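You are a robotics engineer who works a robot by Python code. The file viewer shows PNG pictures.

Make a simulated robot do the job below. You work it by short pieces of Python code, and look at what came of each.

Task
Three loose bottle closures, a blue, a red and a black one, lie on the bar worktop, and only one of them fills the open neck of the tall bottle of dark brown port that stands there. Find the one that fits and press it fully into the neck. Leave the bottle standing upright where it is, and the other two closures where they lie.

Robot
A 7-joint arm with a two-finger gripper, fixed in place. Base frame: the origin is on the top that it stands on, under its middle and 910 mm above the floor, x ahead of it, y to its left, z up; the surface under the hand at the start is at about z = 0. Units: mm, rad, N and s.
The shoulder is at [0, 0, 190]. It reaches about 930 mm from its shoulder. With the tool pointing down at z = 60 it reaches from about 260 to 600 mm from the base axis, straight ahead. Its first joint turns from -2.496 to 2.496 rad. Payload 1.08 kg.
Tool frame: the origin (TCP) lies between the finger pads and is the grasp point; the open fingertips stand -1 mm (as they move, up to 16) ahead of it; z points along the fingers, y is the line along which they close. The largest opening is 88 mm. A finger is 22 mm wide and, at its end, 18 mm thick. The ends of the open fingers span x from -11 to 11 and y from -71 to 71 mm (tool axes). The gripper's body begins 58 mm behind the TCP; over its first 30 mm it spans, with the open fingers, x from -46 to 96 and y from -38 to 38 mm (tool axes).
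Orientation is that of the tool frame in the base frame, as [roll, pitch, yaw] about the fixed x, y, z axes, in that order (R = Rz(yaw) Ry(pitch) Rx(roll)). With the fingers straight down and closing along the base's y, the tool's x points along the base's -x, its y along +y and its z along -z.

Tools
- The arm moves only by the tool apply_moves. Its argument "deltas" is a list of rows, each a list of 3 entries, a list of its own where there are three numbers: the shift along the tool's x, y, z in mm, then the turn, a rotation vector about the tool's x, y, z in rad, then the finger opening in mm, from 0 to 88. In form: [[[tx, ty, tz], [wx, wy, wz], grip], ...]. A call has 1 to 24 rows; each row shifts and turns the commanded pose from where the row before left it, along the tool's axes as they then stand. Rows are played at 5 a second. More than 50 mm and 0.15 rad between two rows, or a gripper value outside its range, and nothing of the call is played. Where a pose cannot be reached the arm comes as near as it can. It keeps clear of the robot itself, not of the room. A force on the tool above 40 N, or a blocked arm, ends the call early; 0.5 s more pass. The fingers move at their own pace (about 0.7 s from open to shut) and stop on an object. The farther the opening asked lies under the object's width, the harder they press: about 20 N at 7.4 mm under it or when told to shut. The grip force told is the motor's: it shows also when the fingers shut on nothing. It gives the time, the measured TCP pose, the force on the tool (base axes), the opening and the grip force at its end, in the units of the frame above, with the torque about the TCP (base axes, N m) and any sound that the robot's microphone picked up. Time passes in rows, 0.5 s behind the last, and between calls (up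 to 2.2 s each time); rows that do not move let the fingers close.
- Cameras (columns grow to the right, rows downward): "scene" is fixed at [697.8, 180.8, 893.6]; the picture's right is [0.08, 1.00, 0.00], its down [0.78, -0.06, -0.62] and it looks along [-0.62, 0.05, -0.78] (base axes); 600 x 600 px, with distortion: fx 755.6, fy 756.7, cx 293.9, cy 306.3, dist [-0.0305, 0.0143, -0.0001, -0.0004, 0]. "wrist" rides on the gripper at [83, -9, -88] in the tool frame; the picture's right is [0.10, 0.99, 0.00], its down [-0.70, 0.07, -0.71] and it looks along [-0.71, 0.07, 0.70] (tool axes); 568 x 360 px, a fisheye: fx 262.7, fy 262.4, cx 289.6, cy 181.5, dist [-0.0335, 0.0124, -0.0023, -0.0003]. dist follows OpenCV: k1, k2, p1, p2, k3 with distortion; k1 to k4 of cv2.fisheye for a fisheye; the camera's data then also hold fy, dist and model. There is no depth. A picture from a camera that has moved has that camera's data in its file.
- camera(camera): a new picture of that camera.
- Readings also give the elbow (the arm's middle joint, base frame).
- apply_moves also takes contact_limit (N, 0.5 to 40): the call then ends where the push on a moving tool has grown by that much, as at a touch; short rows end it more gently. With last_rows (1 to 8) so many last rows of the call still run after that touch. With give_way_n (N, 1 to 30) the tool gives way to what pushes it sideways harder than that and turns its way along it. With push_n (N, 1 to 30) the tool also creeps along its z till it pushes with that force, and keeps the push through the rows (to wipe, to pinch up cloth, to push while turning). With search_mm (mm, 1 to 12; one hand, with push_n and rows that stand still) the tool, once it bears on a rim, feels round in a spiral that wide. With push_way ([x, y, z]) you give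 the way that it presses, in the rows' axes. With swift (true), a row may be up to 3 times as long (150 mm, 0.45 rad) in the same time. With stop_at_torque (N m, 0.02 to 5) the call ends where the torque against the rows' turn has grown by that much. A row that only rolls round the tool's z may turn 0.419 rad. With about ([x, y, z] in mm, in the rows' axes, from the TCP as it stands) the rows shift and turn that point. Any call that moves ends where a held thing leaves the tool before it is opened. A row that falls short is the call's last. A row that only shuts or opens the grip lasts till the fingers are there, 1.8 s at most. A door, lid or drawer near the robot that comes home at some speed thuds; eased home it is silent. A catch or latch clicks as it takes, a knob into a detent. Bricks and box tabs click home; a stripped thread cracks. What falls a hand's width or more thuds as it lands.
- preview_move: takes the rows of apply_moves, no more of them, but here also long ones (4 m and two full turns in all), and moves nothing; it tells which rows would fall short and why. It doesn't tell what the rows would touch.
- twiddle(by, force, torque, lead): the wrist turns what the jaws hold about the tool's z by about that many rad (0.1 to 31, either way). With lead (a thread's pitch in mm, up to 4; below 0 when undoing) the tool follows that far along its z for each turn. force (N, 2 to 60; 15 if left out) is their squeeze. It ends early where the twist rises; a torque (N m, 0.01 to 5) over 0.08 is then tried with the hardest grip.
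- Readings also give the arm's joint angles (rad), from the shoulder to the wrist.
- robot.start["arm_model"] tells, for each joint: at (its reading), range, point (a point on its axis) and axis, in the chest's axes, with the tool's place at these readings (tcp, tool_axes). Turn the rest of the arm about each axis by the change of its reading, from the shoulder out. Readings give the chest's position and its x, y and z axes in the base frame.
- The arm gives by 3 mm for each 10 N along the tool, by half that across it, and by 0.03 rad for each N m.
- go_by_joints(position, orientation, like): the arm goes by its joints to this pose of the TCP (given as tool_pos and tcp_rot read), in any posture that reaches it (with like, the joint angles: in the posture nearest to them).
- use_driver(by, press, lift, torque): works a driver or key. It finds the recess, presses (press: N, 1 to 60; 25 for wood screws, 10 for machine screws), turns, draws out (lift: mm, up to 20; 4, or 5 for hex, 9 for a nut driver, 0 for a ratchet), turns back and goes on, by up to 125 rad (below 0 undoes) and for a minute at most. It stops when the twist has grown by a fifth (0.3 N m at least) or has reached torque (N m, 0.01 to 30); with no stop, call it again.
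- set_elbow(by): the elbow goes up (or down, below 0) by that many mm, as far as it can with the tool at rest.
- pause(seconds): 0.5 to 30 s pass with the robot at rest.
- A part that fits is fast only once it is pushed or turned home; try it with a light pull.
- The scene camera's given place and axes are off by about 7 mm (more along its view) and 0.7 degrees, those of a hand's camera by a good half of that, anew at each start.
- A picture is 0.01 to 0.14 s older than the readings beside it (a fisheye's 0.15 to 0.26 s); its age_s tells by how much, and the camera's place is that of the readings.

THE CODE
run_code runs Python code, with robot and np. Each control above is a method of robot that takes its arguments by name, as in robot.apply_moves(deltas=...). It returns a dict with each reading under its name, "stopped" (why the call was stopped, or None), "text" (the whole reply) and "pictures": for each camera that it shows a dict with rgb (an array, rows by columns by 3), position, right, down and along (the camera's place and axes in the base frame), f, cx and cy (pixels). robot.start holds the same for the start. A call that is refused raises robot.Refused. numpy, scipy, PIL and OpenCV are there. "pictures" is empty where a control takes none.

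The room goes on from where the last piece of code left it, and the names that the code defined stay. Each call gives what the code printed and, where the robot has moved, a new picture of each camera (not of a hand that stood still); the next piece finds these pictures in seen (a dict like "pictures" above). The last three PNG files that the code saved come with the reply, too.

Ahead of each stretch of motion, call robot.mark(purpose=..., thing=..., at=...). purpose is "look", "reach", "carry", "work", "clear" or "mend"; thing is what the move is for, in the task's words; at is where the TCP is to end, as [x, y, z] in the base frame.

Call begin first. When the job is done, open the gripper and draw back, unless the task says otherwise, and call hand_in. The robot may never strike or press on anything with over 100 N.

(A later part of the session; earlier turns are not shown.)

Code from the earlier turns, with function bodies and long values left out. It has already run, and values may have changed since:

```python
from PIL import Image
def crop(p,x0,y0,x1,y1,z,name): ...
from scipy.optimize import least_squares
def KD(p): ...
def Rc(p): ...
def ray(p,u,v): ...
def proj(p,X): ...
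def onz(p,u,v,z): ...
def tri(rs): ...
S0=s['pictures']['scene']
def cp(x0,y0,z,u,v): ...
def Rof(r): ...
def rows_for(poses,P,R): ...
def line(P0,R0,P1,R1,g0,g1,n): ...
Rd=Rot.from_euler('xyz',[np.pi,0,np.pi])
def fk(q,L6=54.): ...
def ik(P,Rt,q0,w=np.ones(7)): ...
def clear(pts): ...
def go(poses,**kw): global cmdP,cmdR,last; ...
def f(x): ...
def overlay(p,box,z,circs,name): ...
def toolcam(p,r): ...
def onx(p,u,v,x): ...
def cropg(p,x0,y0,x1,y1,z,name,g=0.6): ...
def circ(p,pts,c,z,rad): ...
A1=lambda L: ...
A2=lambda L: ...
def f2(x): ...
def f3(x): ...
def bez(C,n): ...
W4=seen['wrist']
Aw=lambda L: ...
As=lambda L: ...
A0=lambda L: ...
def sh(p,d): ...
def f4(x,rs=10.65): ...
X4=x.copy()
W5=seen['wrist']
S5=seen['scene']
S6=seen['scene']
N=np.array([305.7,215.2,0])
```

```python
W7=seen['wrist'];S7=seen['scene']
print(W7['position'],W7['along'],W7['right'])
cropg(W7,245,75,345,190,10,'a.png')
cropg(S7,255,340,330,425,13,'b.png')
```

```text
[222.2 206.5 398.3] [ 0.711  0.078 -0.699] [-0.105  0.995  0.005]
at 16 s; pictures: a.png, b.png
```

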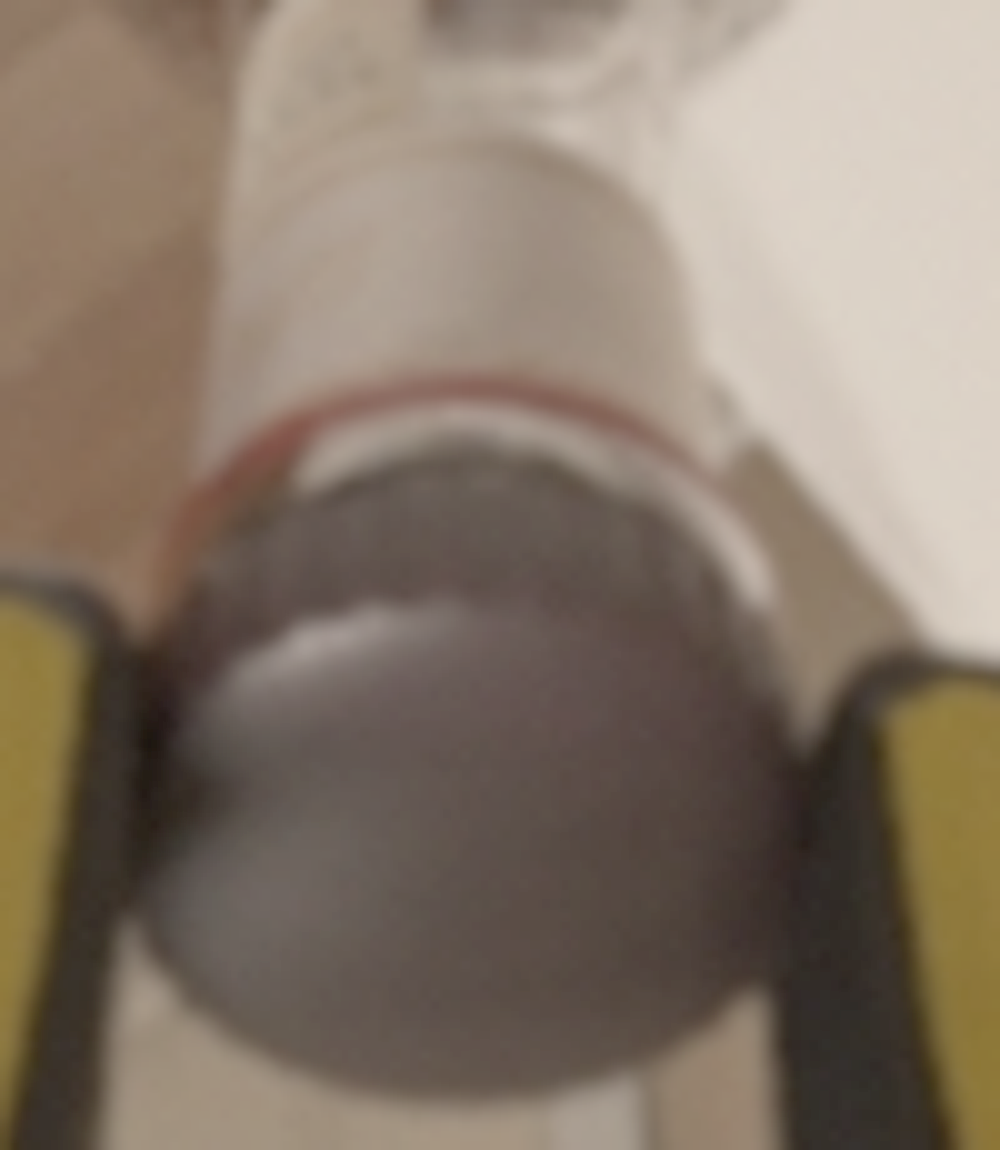

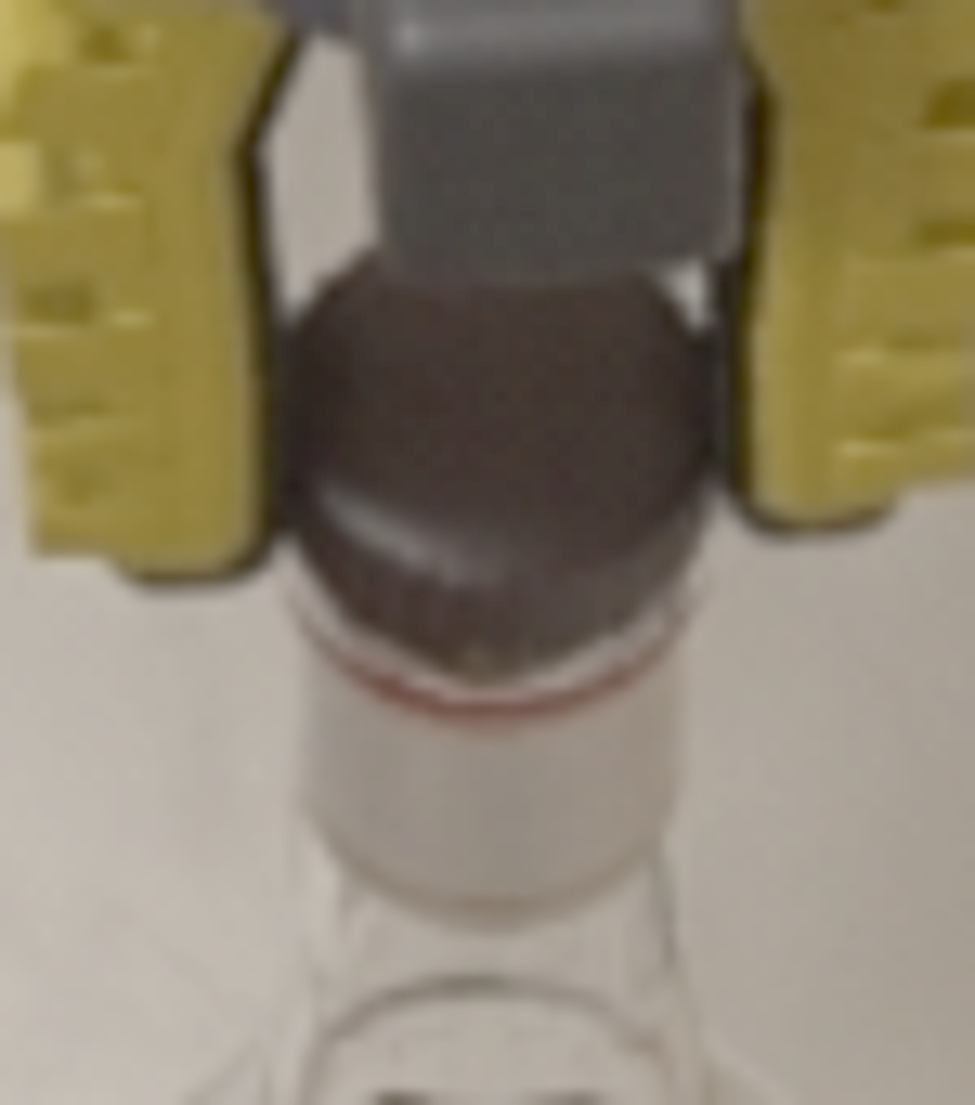

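```python
As7=lambda L:[cp(255,340,13,*a) for a in L]
Sx=sh(S7,X4[7:10])
w_top7=Aw([(135,920),(200,1012),(300,1072),(470,1107),(620,1083),(750,1003),(450,583),(300,616),(620,610),(740,695)])
s_top7=As7([(292,330),(340,275),(660,275),(700,325),(490,600),(380,578),(610,575)])
w_red7=Aw([(200,500),(280,440),(370,398),(470,385),(570,403),(660,445),(720,490)])
s_red7=As7([(320,635),(380,685),(480,712),(580,695),(650,650)])
w_red4=Aw([(270,280),(330,215),(410,165),(510,150),(600,167),(680,210)])
s_red4=As([(320,765),(380,815),(480,842),(580,825),(650,780)])
def g(x):
    return circ(W7,w_top7,x[:2],x[2],16.85)+circ(sh(Sx,np.r_[x[7:9],0]),s_top7,x[:2],x[2],16.85)+circ(W7,w_red7,x[3:5],x[5],x[6])+circ(sh(Sx,np.r_[x[7:9],0]),s_red7,x[3:5],x[5],x[6])
a=least_squares(g,[305,215,300,305,215,285,16,0,0]);print(a.x,np.std(a.fun))
def g4(x): return circ(W4,w_red4,x[:2],x[2],x[3])+circ(Sx,s_red4,x[:2],x[2],x[3])
b=least_squares(g4,[305,215,285,16]);print(b.x,np.std(b.fun))
for rad in (15,15.5,16):
    a=least_squares(lambda x:g(np.r_[x[:6],rad,x[6:]]),[305,215,300,305,215,285,0,0]);b=least_squares(lambda x:g4(np.r_[x,rad]),[305,215,285])
    print(rad,a.x,b.x,'head side lower edge over lip outer edge',(a.x[2]-8.2-a.x[5])-(X4[5]-b.x[2]))
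inn=A0([(400,160),(290,188),(205,265),(178,350),(215,450),(300,510),(400,528),(510,505),(585,440),(615,350),(590,262),(510,188)])
print(least_squares(lambda x:circ(Sx,inn,X4[3:5],x[0],x[1]),[292,12]).x)
cropg(S6,255,340,330,425,13,'a.png')
```

```text
[305.68  216.67  302.545 305.023 216.399 285.689  16.474  -0.921   0.581] 0.1710435790100607
[305.573 215.724 284.465  16.154] 0.10855767428722365
15 [305.292 216.653 302.967 304.632 216.335 283.319  -1.606   0.614] [305.389 215.518 281.931] head side lower edge over lip outer edge 2.0208915877988147
15.5 [305.451 216.661 302.794 304.788 216.359 284.087  -1.326   0.603] [305.469 215.608 283.033] head side lower edge over lip outer edge 2.182883856364583
16 [305.58  216.667 302.653 304.919 216.381 284.893  -1.096   0.591] [305.548 215.697 284.129] head side lower edge over lip outer edge 2.3315324699614166
[292.09   13.355]
at 16 s; pictures: a.png
```

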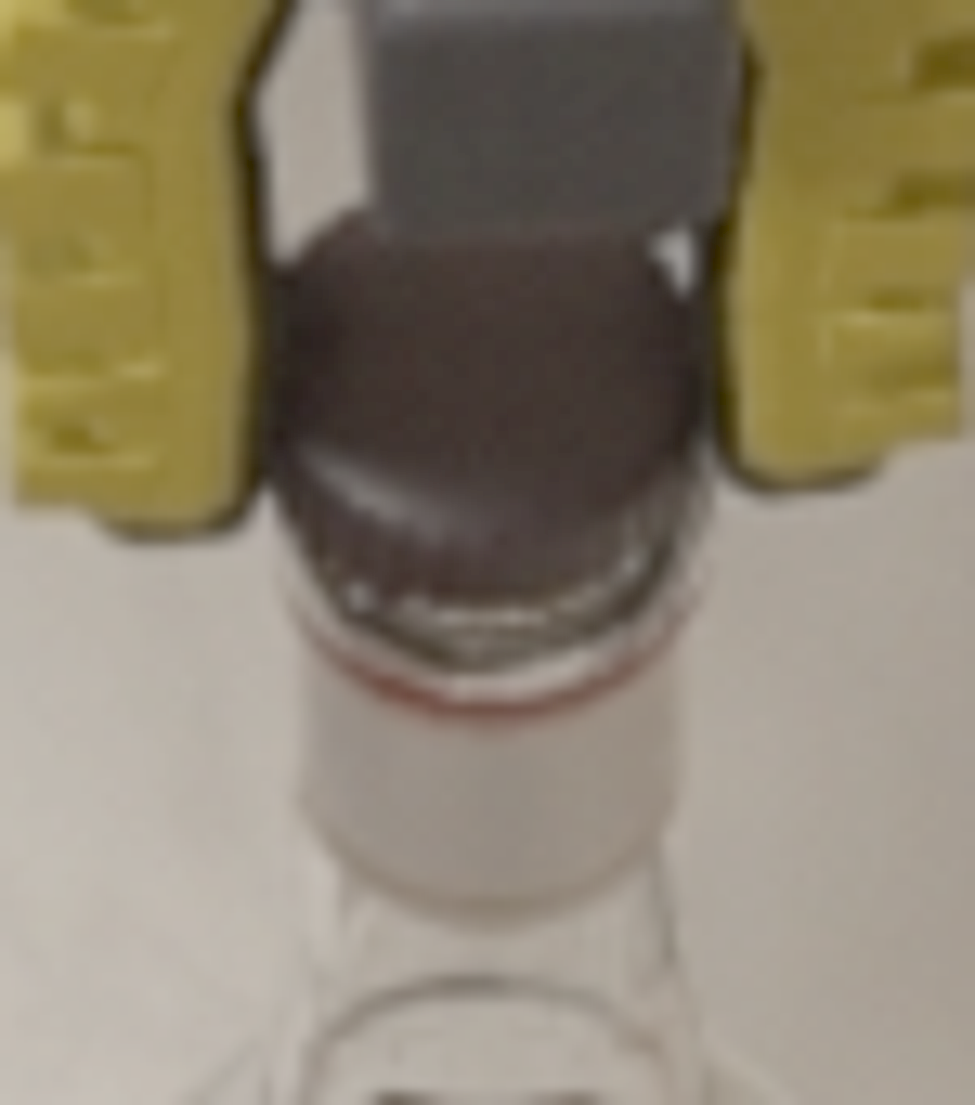

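```python
robot.mark(purpose='work',thing='press the black closure fully home',at=[305.7,215.2,308])
r=robot.apply_moves(deltas=[[[0,0,d],[0,0,0],12] for d in (2,2,1.5,1,0.7,0,0)]);last=r;print(r['text'])
```

```text
time: 17.6
tool_pos: [306.1, 214.7, 309.5]
tcp_rot: [3.141, 0.003, -3.138]
contact_force: [-3.0, 0.5, 18.1]
mean force: [-2.41, 0.87, 18.0]
moment: [-0.01, 0.01, 0.05]
grip_width: 26.8
grasp_force: 22.0
joint angles: [-0.925, 0.08, 0.314, 0.396, -0.63, 0.438, 0.93]
elbow: [201.6, 75.5, 596.9]
joints allow a turn about the tool's z of: [2.793, -4.014]
chest position: [-0.5, -0.8, 274.3]
chest axes: [[1.0, 0.0, 0.0002], [0.0, 1.0, 0.0001], [-0.0002, -0.0001, 1.0]]
at 18 s; pictures: scene, wrist
```

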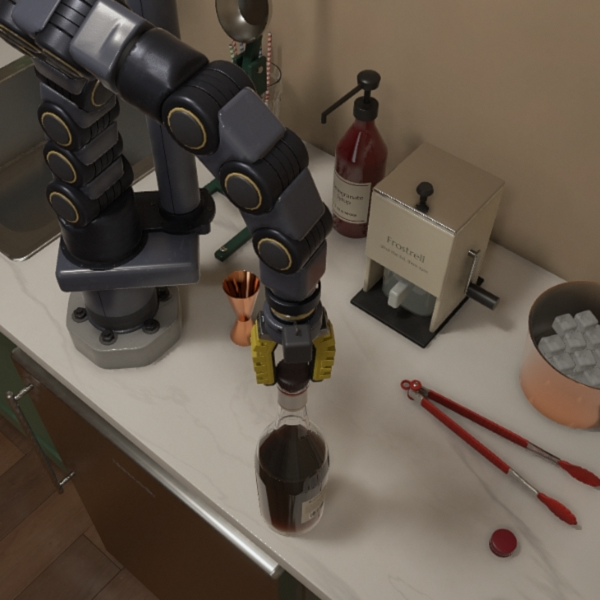

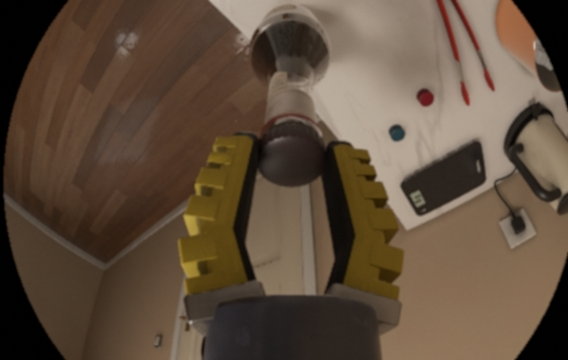

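```python
W8=seen['wrist'];S8=seen['scene']
print(W8['position'],W8['along'],W8['right'],fk(last['joint angles'])[0][-1])
cropg(W8,245,75,345,190,10,'a.png')
cropg(S8,255,340,330,425,13,'b.png')
```

```text
[223.7 204.8 397.4] [ 0.707  0.078 -0.703] [-0.106  0.994  0.004] [306.199 215.958 308.825]
at 18 s; pictures: a.png, b.png
```

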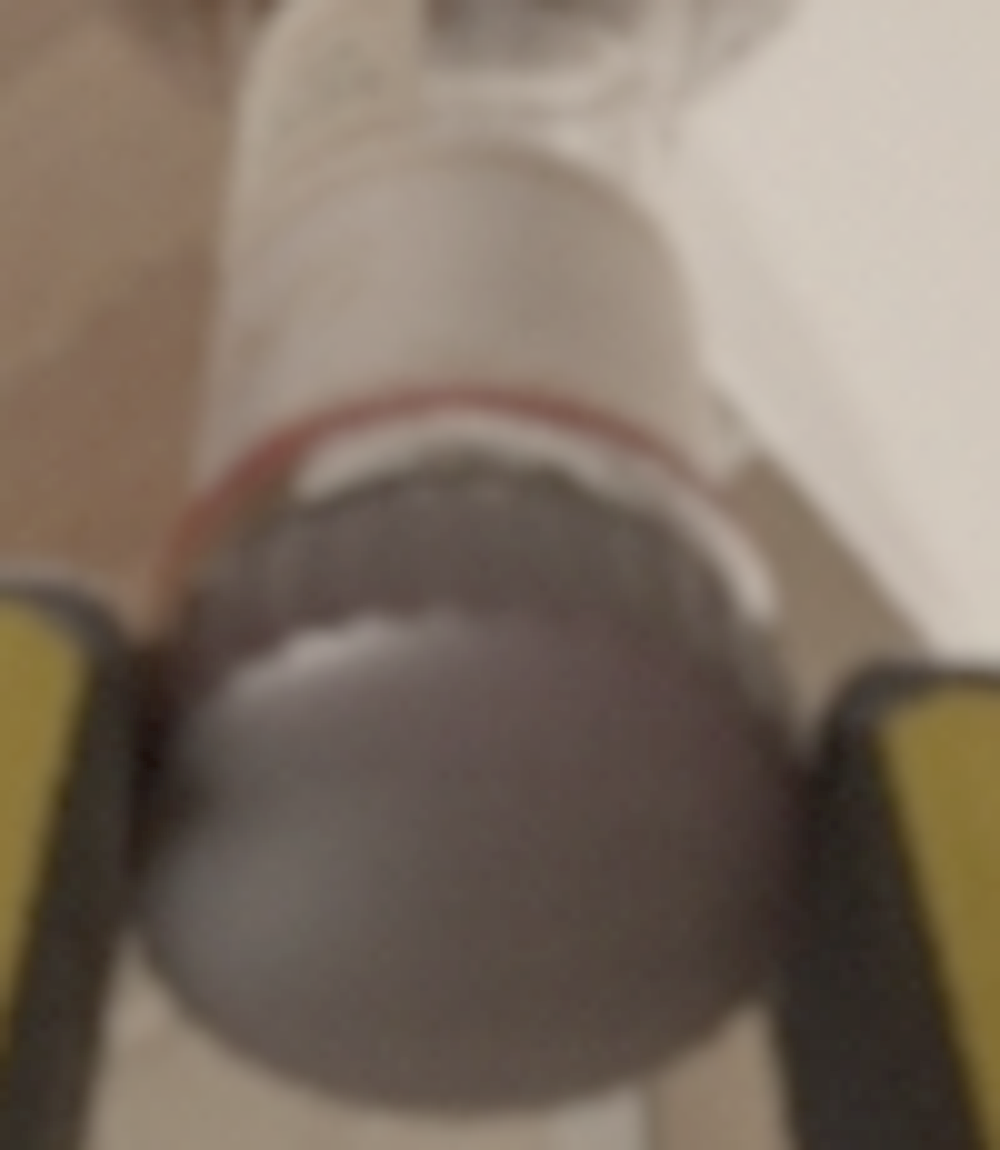

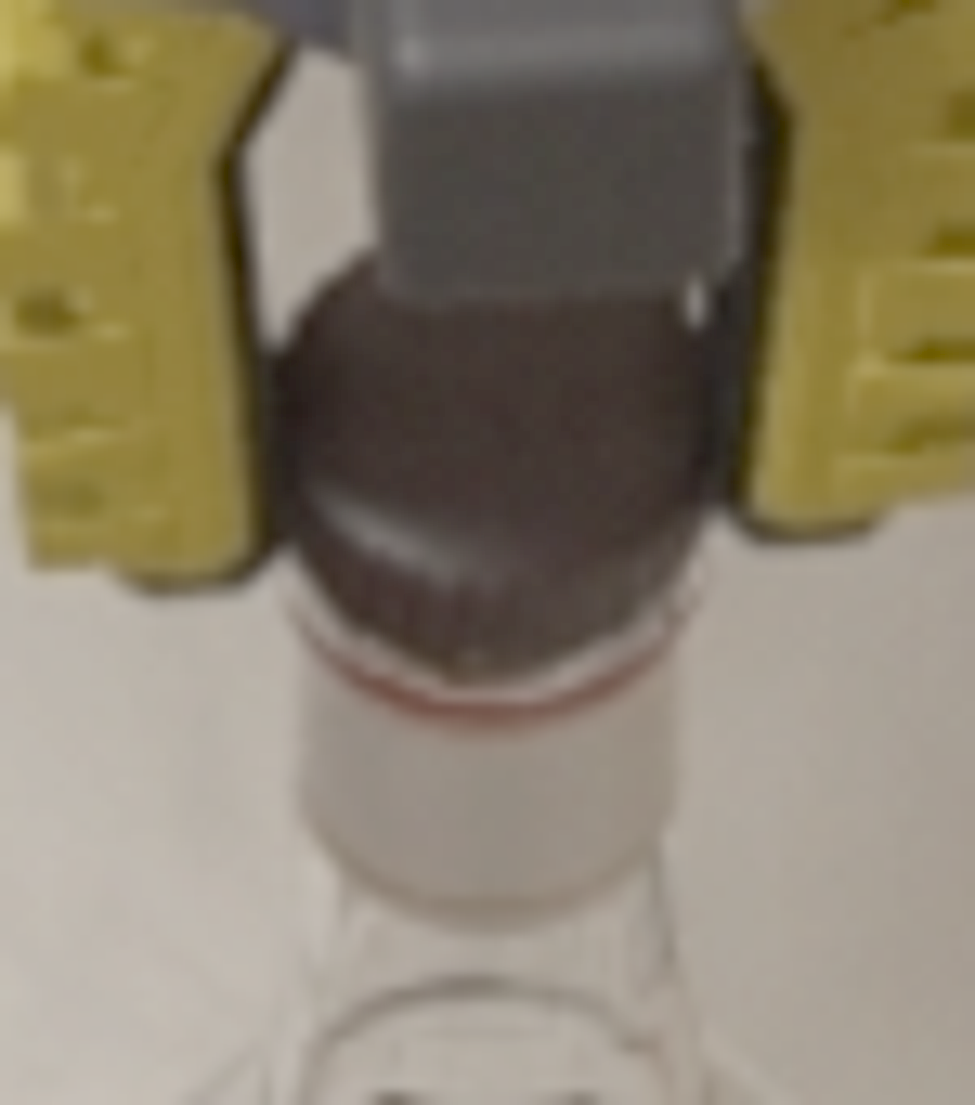

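```python
robot.mark(purpose='work',thing='check the black closure with a light pull',at=[305.7,215.2,310])
r=robot.apply_moves(deltas=[[[0,0,-d],[0,0,0],12] for d in (3,3,1.5,1,0.8,0,0)]);last=r;print(r['text'],fk(last['joint angles'])[0][-1])
```

```text
time: 19.1
tool_pos: [306.1, 215.2, 310.5]
tcp_rot: [-3.141, 0.0, -3.138]
contact_force: [0.0, 1.5, -2.0]
mean force: [0.34, 1.25, -2.05]
moment: [0.09, -0.04, 0.02]
grip_width: 21.0
grasp_force: 22.2
joint angles: [-0.927, 0.08, 0.312, 0.394, -0.627, 0.442, 0.927]
elbow: [201.6, 75.5, 596.9]
joints allow a turn about the tool's z of: [2.618, -4.014]
chest position: [-0.5, -0.8, 274.3]
chest axes: [[1.0, 0.0, 0.0], [0.0, 1.0, 0.0], [0.0, 0.0, 1.0]] [306.011 215.19  310.493]
at 19 s; pictures: scene, wrist
```

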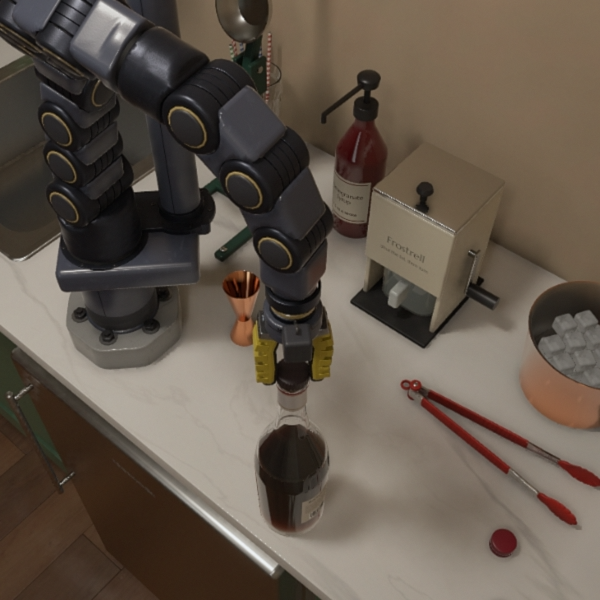

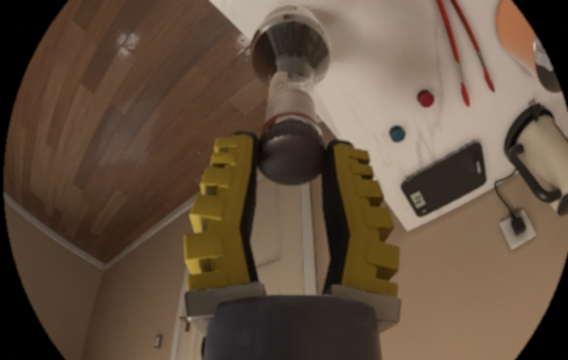

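```python
W9=seen['wrist'];S9=seen['scene']
cropg(W9,245,75,345,190,10,'a.png')
cropg(S9,255,340,330,425,13,'b.png')
```

```text
at 19 s; pictures: a.png, b.png
```

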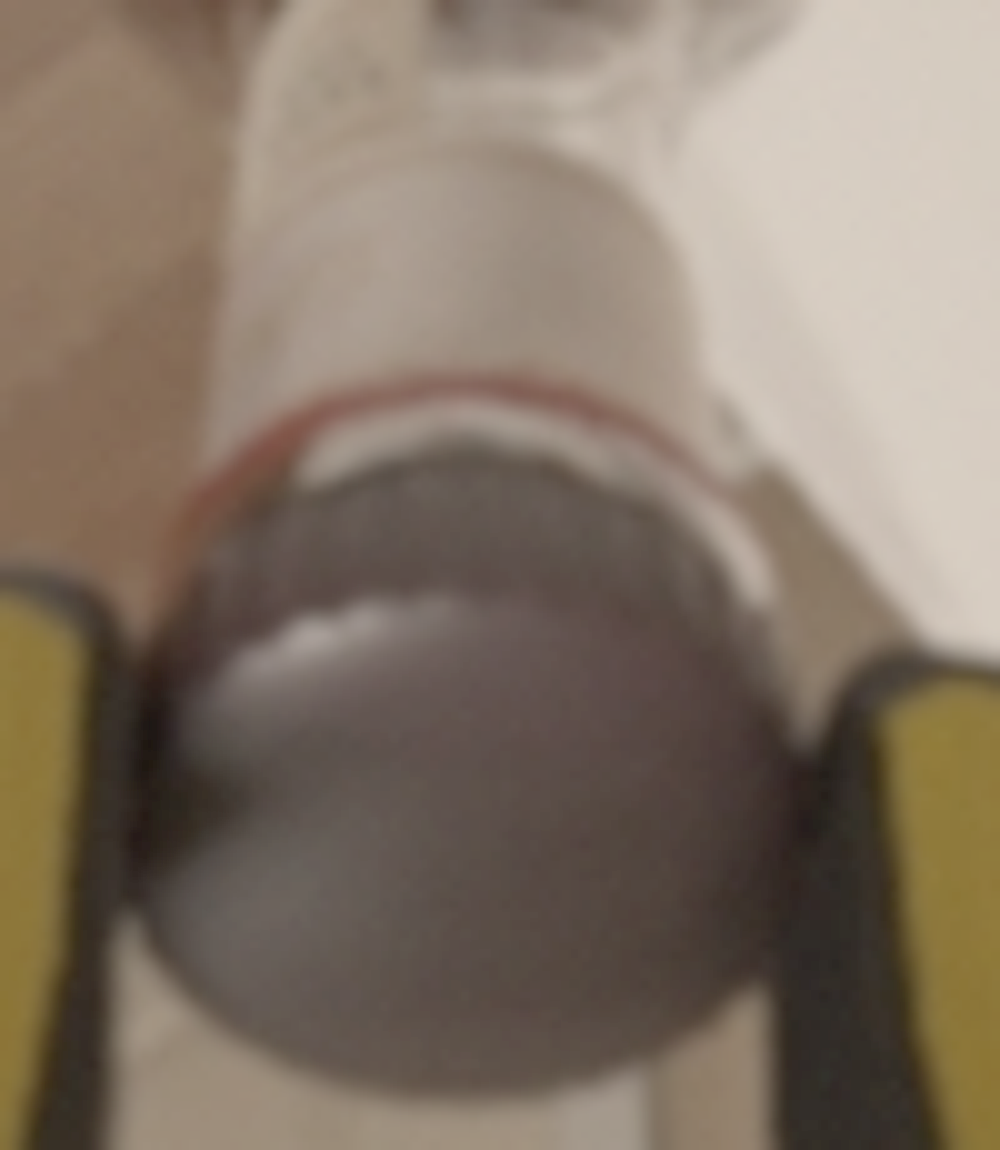

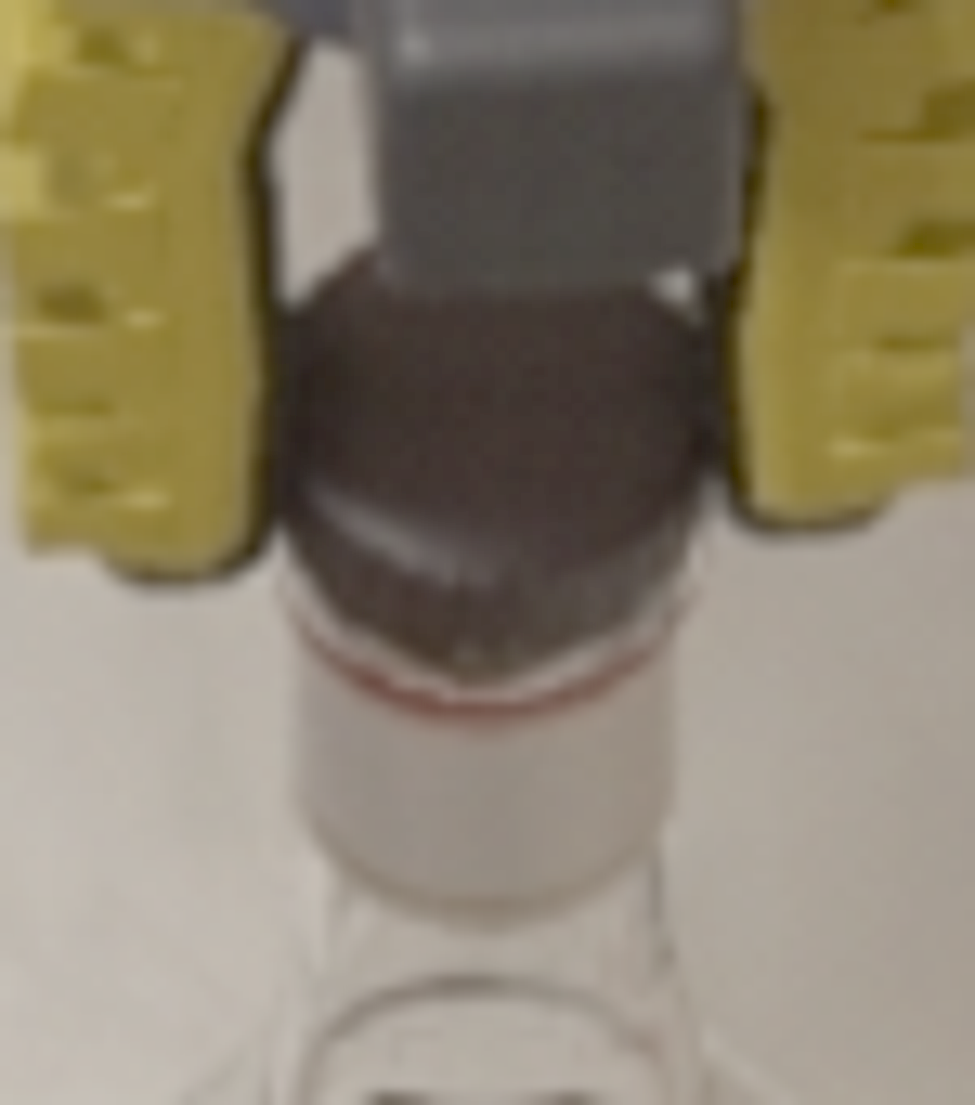

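```python
r=robot.apply_moves(deltas=[[[0,0.1*(d>0),-d],[0,0,0],12] for d in (0.7,0.6,0,0)]);last=r;print(r['text'],fk(last['joint angles'])[0][-1])
cropg(robot.camera(camera='wrist')['pictures']['wrist'],245,75,345,190,10,'a.png')
```

```text
time: 20.0
tool_pos: [306.0, 215.2, 310.7]
tcp_rot: [-3.139, -0.002, -3.138]
contact_force: [0.0, 0.5, -6.2]
mean force: [0.47, 1.07, -5.22]
moment: [0.07, -0.02, 0.01]
grip_width: 20.0
grasp_force: 21.7
joint angles: [-0.929, 0.08, 0.312, 0.393, -0.625, 0.443, 0.927]
elbow: [201.6, 75.5, 596.9]
joints allow a turn about the tool's z of: [2.618, -4.014]
chest position: [-0.5, -0.8, 274.3]
chest axes: [[1.0, 0.0, -0.0001], [0.0, 1.0, 0.0], [0.0001, 0.0, 1.0]] [305.845 215.767 311.214]
at 20 s; pictures: scene, wrist, a.png
```

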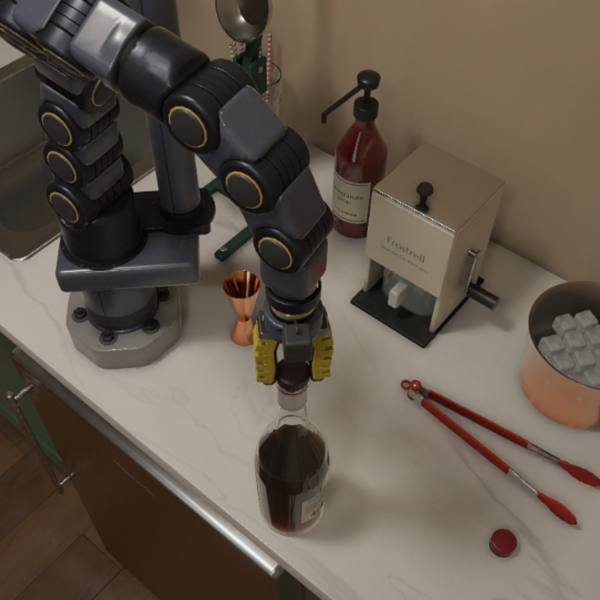

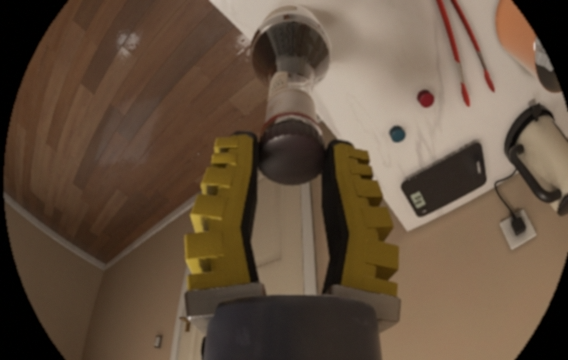

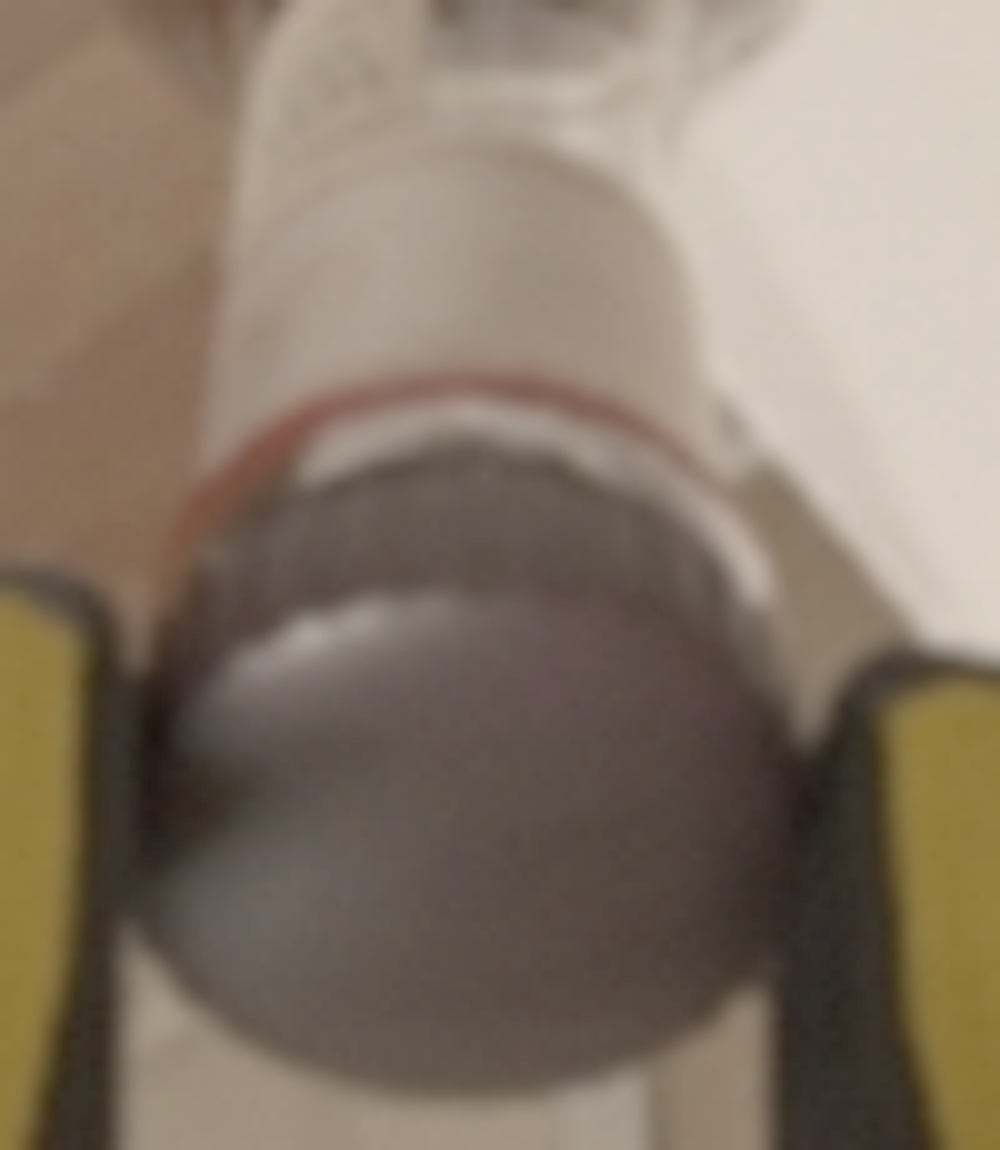

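```python
robot.mark(purpose='clear',thing='black closure in the port bottle',at=[276,215,420])
rows=[[[0,0,1.5],[0,0,0],12],[[0,0,0],[0,0,0],50],[[0,0,-6],[0,0,0],70],[[0,0,-18],[0,0,0],88],[[6,0,-30],[0,0,0],88],[[11,0,-30],[0,0,0],88],[[9,0,-18],[0,0,0],88],[[4,0,-7],[0,0,0],88]]
r=robot.apply_moves(deltas=rows);last=r;print(r['text'])
```

```text
time: 22.2
tool_pos: [274.3, 215.3, 418.7]
tcp_rot: [-3.141, 0.0, -3.138]
contact_force: [0.4, 0.3, 0.5]
moment: [-0.01, 0.01, 0.0]
grip_width: 88.1
grasp_force: 0.0
joint angles: [-1.049, 0.04, 0.251, 0.314, -0.503, 0.574, 0.897]
elbow: [160.1, 65.8, 649.2]
joints allow a turn about the tool's z of: [2.618, -4.189]
chest position: [-0.5, -0.8, 274.3]
chest axes: [[1.0, 0.0, 0.0], [0.0, 1.0, 0.0], [0.0, 0.0, 1.0]]
at 22 s; pictures: scene, wrist
```

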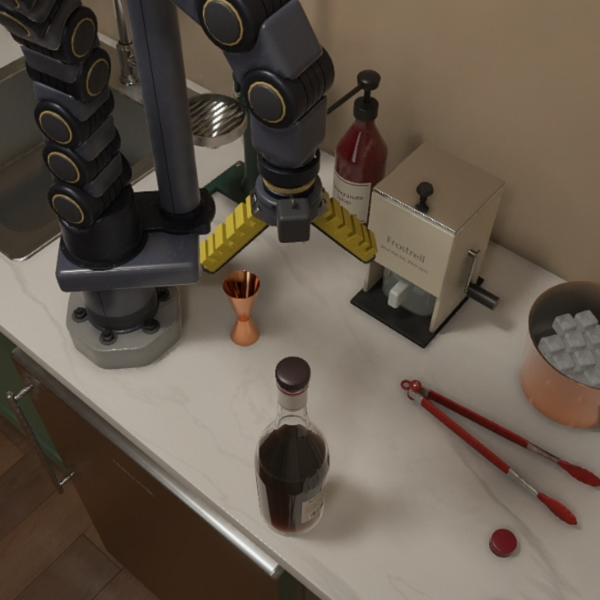

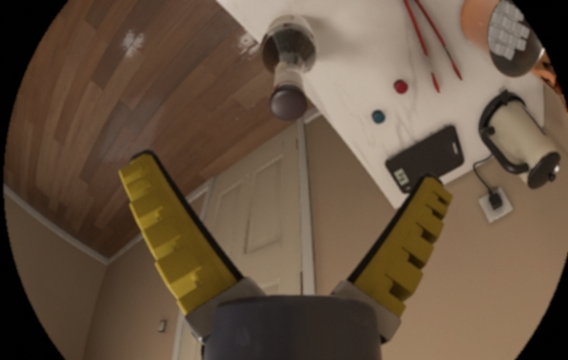

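```python
SF=seen['scene'];WF=seen['wrist']
im=np.hstack([S0['rgb'][345:545,240:345],SF['rgb'][345:545,240:345]]);Image.fromarray(im).resize((1050,1000),Image.BICUBIC).save('a.png')
cropg(WF,240,30,440,170,5,'b.png')
print(proj(WF,[[379.5,466.5,15],[466,437,15]]))
```

```text
[[401.876  88.401]
 [378.932 119.092]]
at 22 s; pictures: a.png, b.png
```

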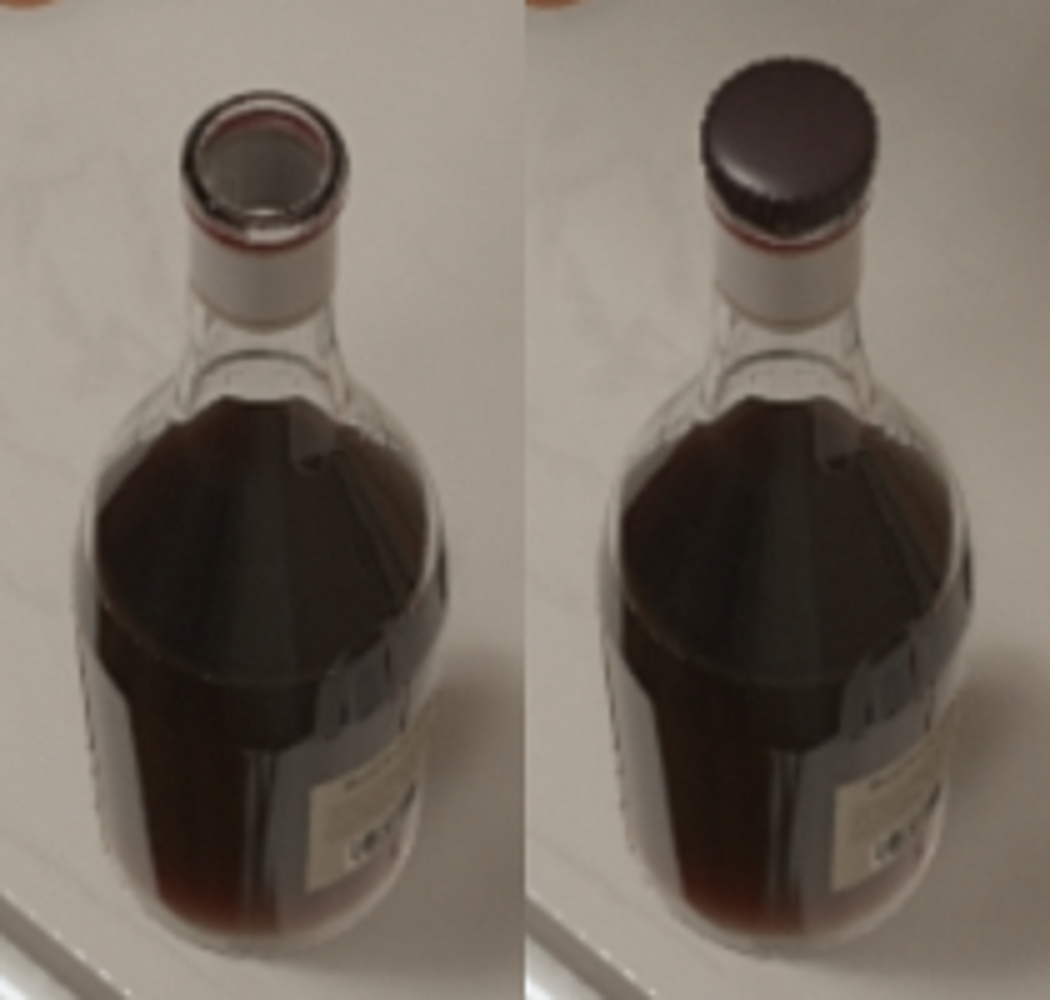

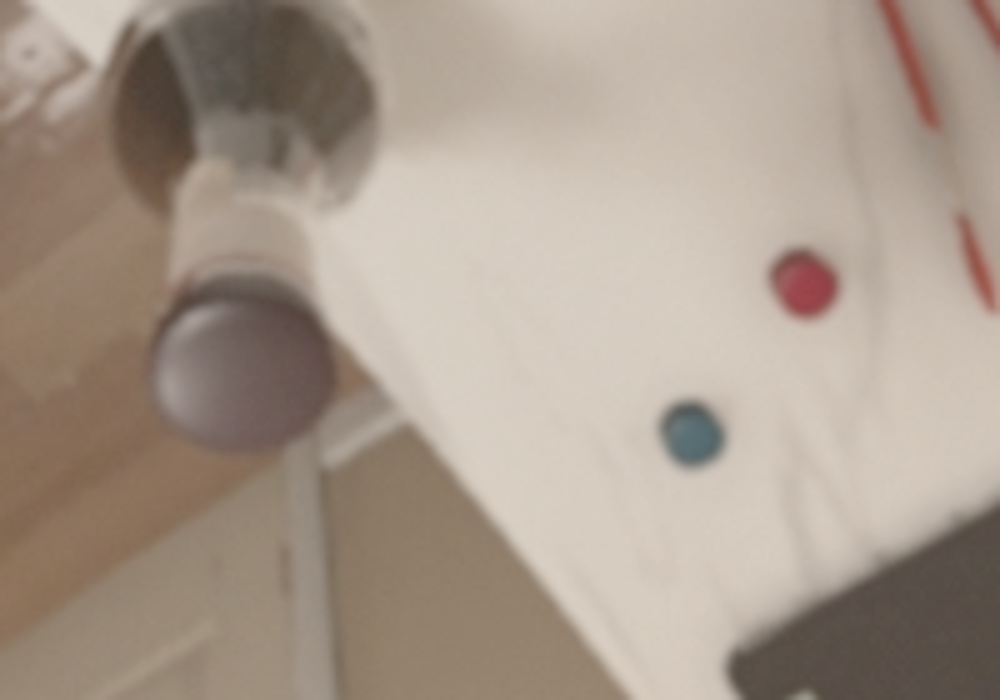

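Request:
hand_in()

```text
Handed in.
```

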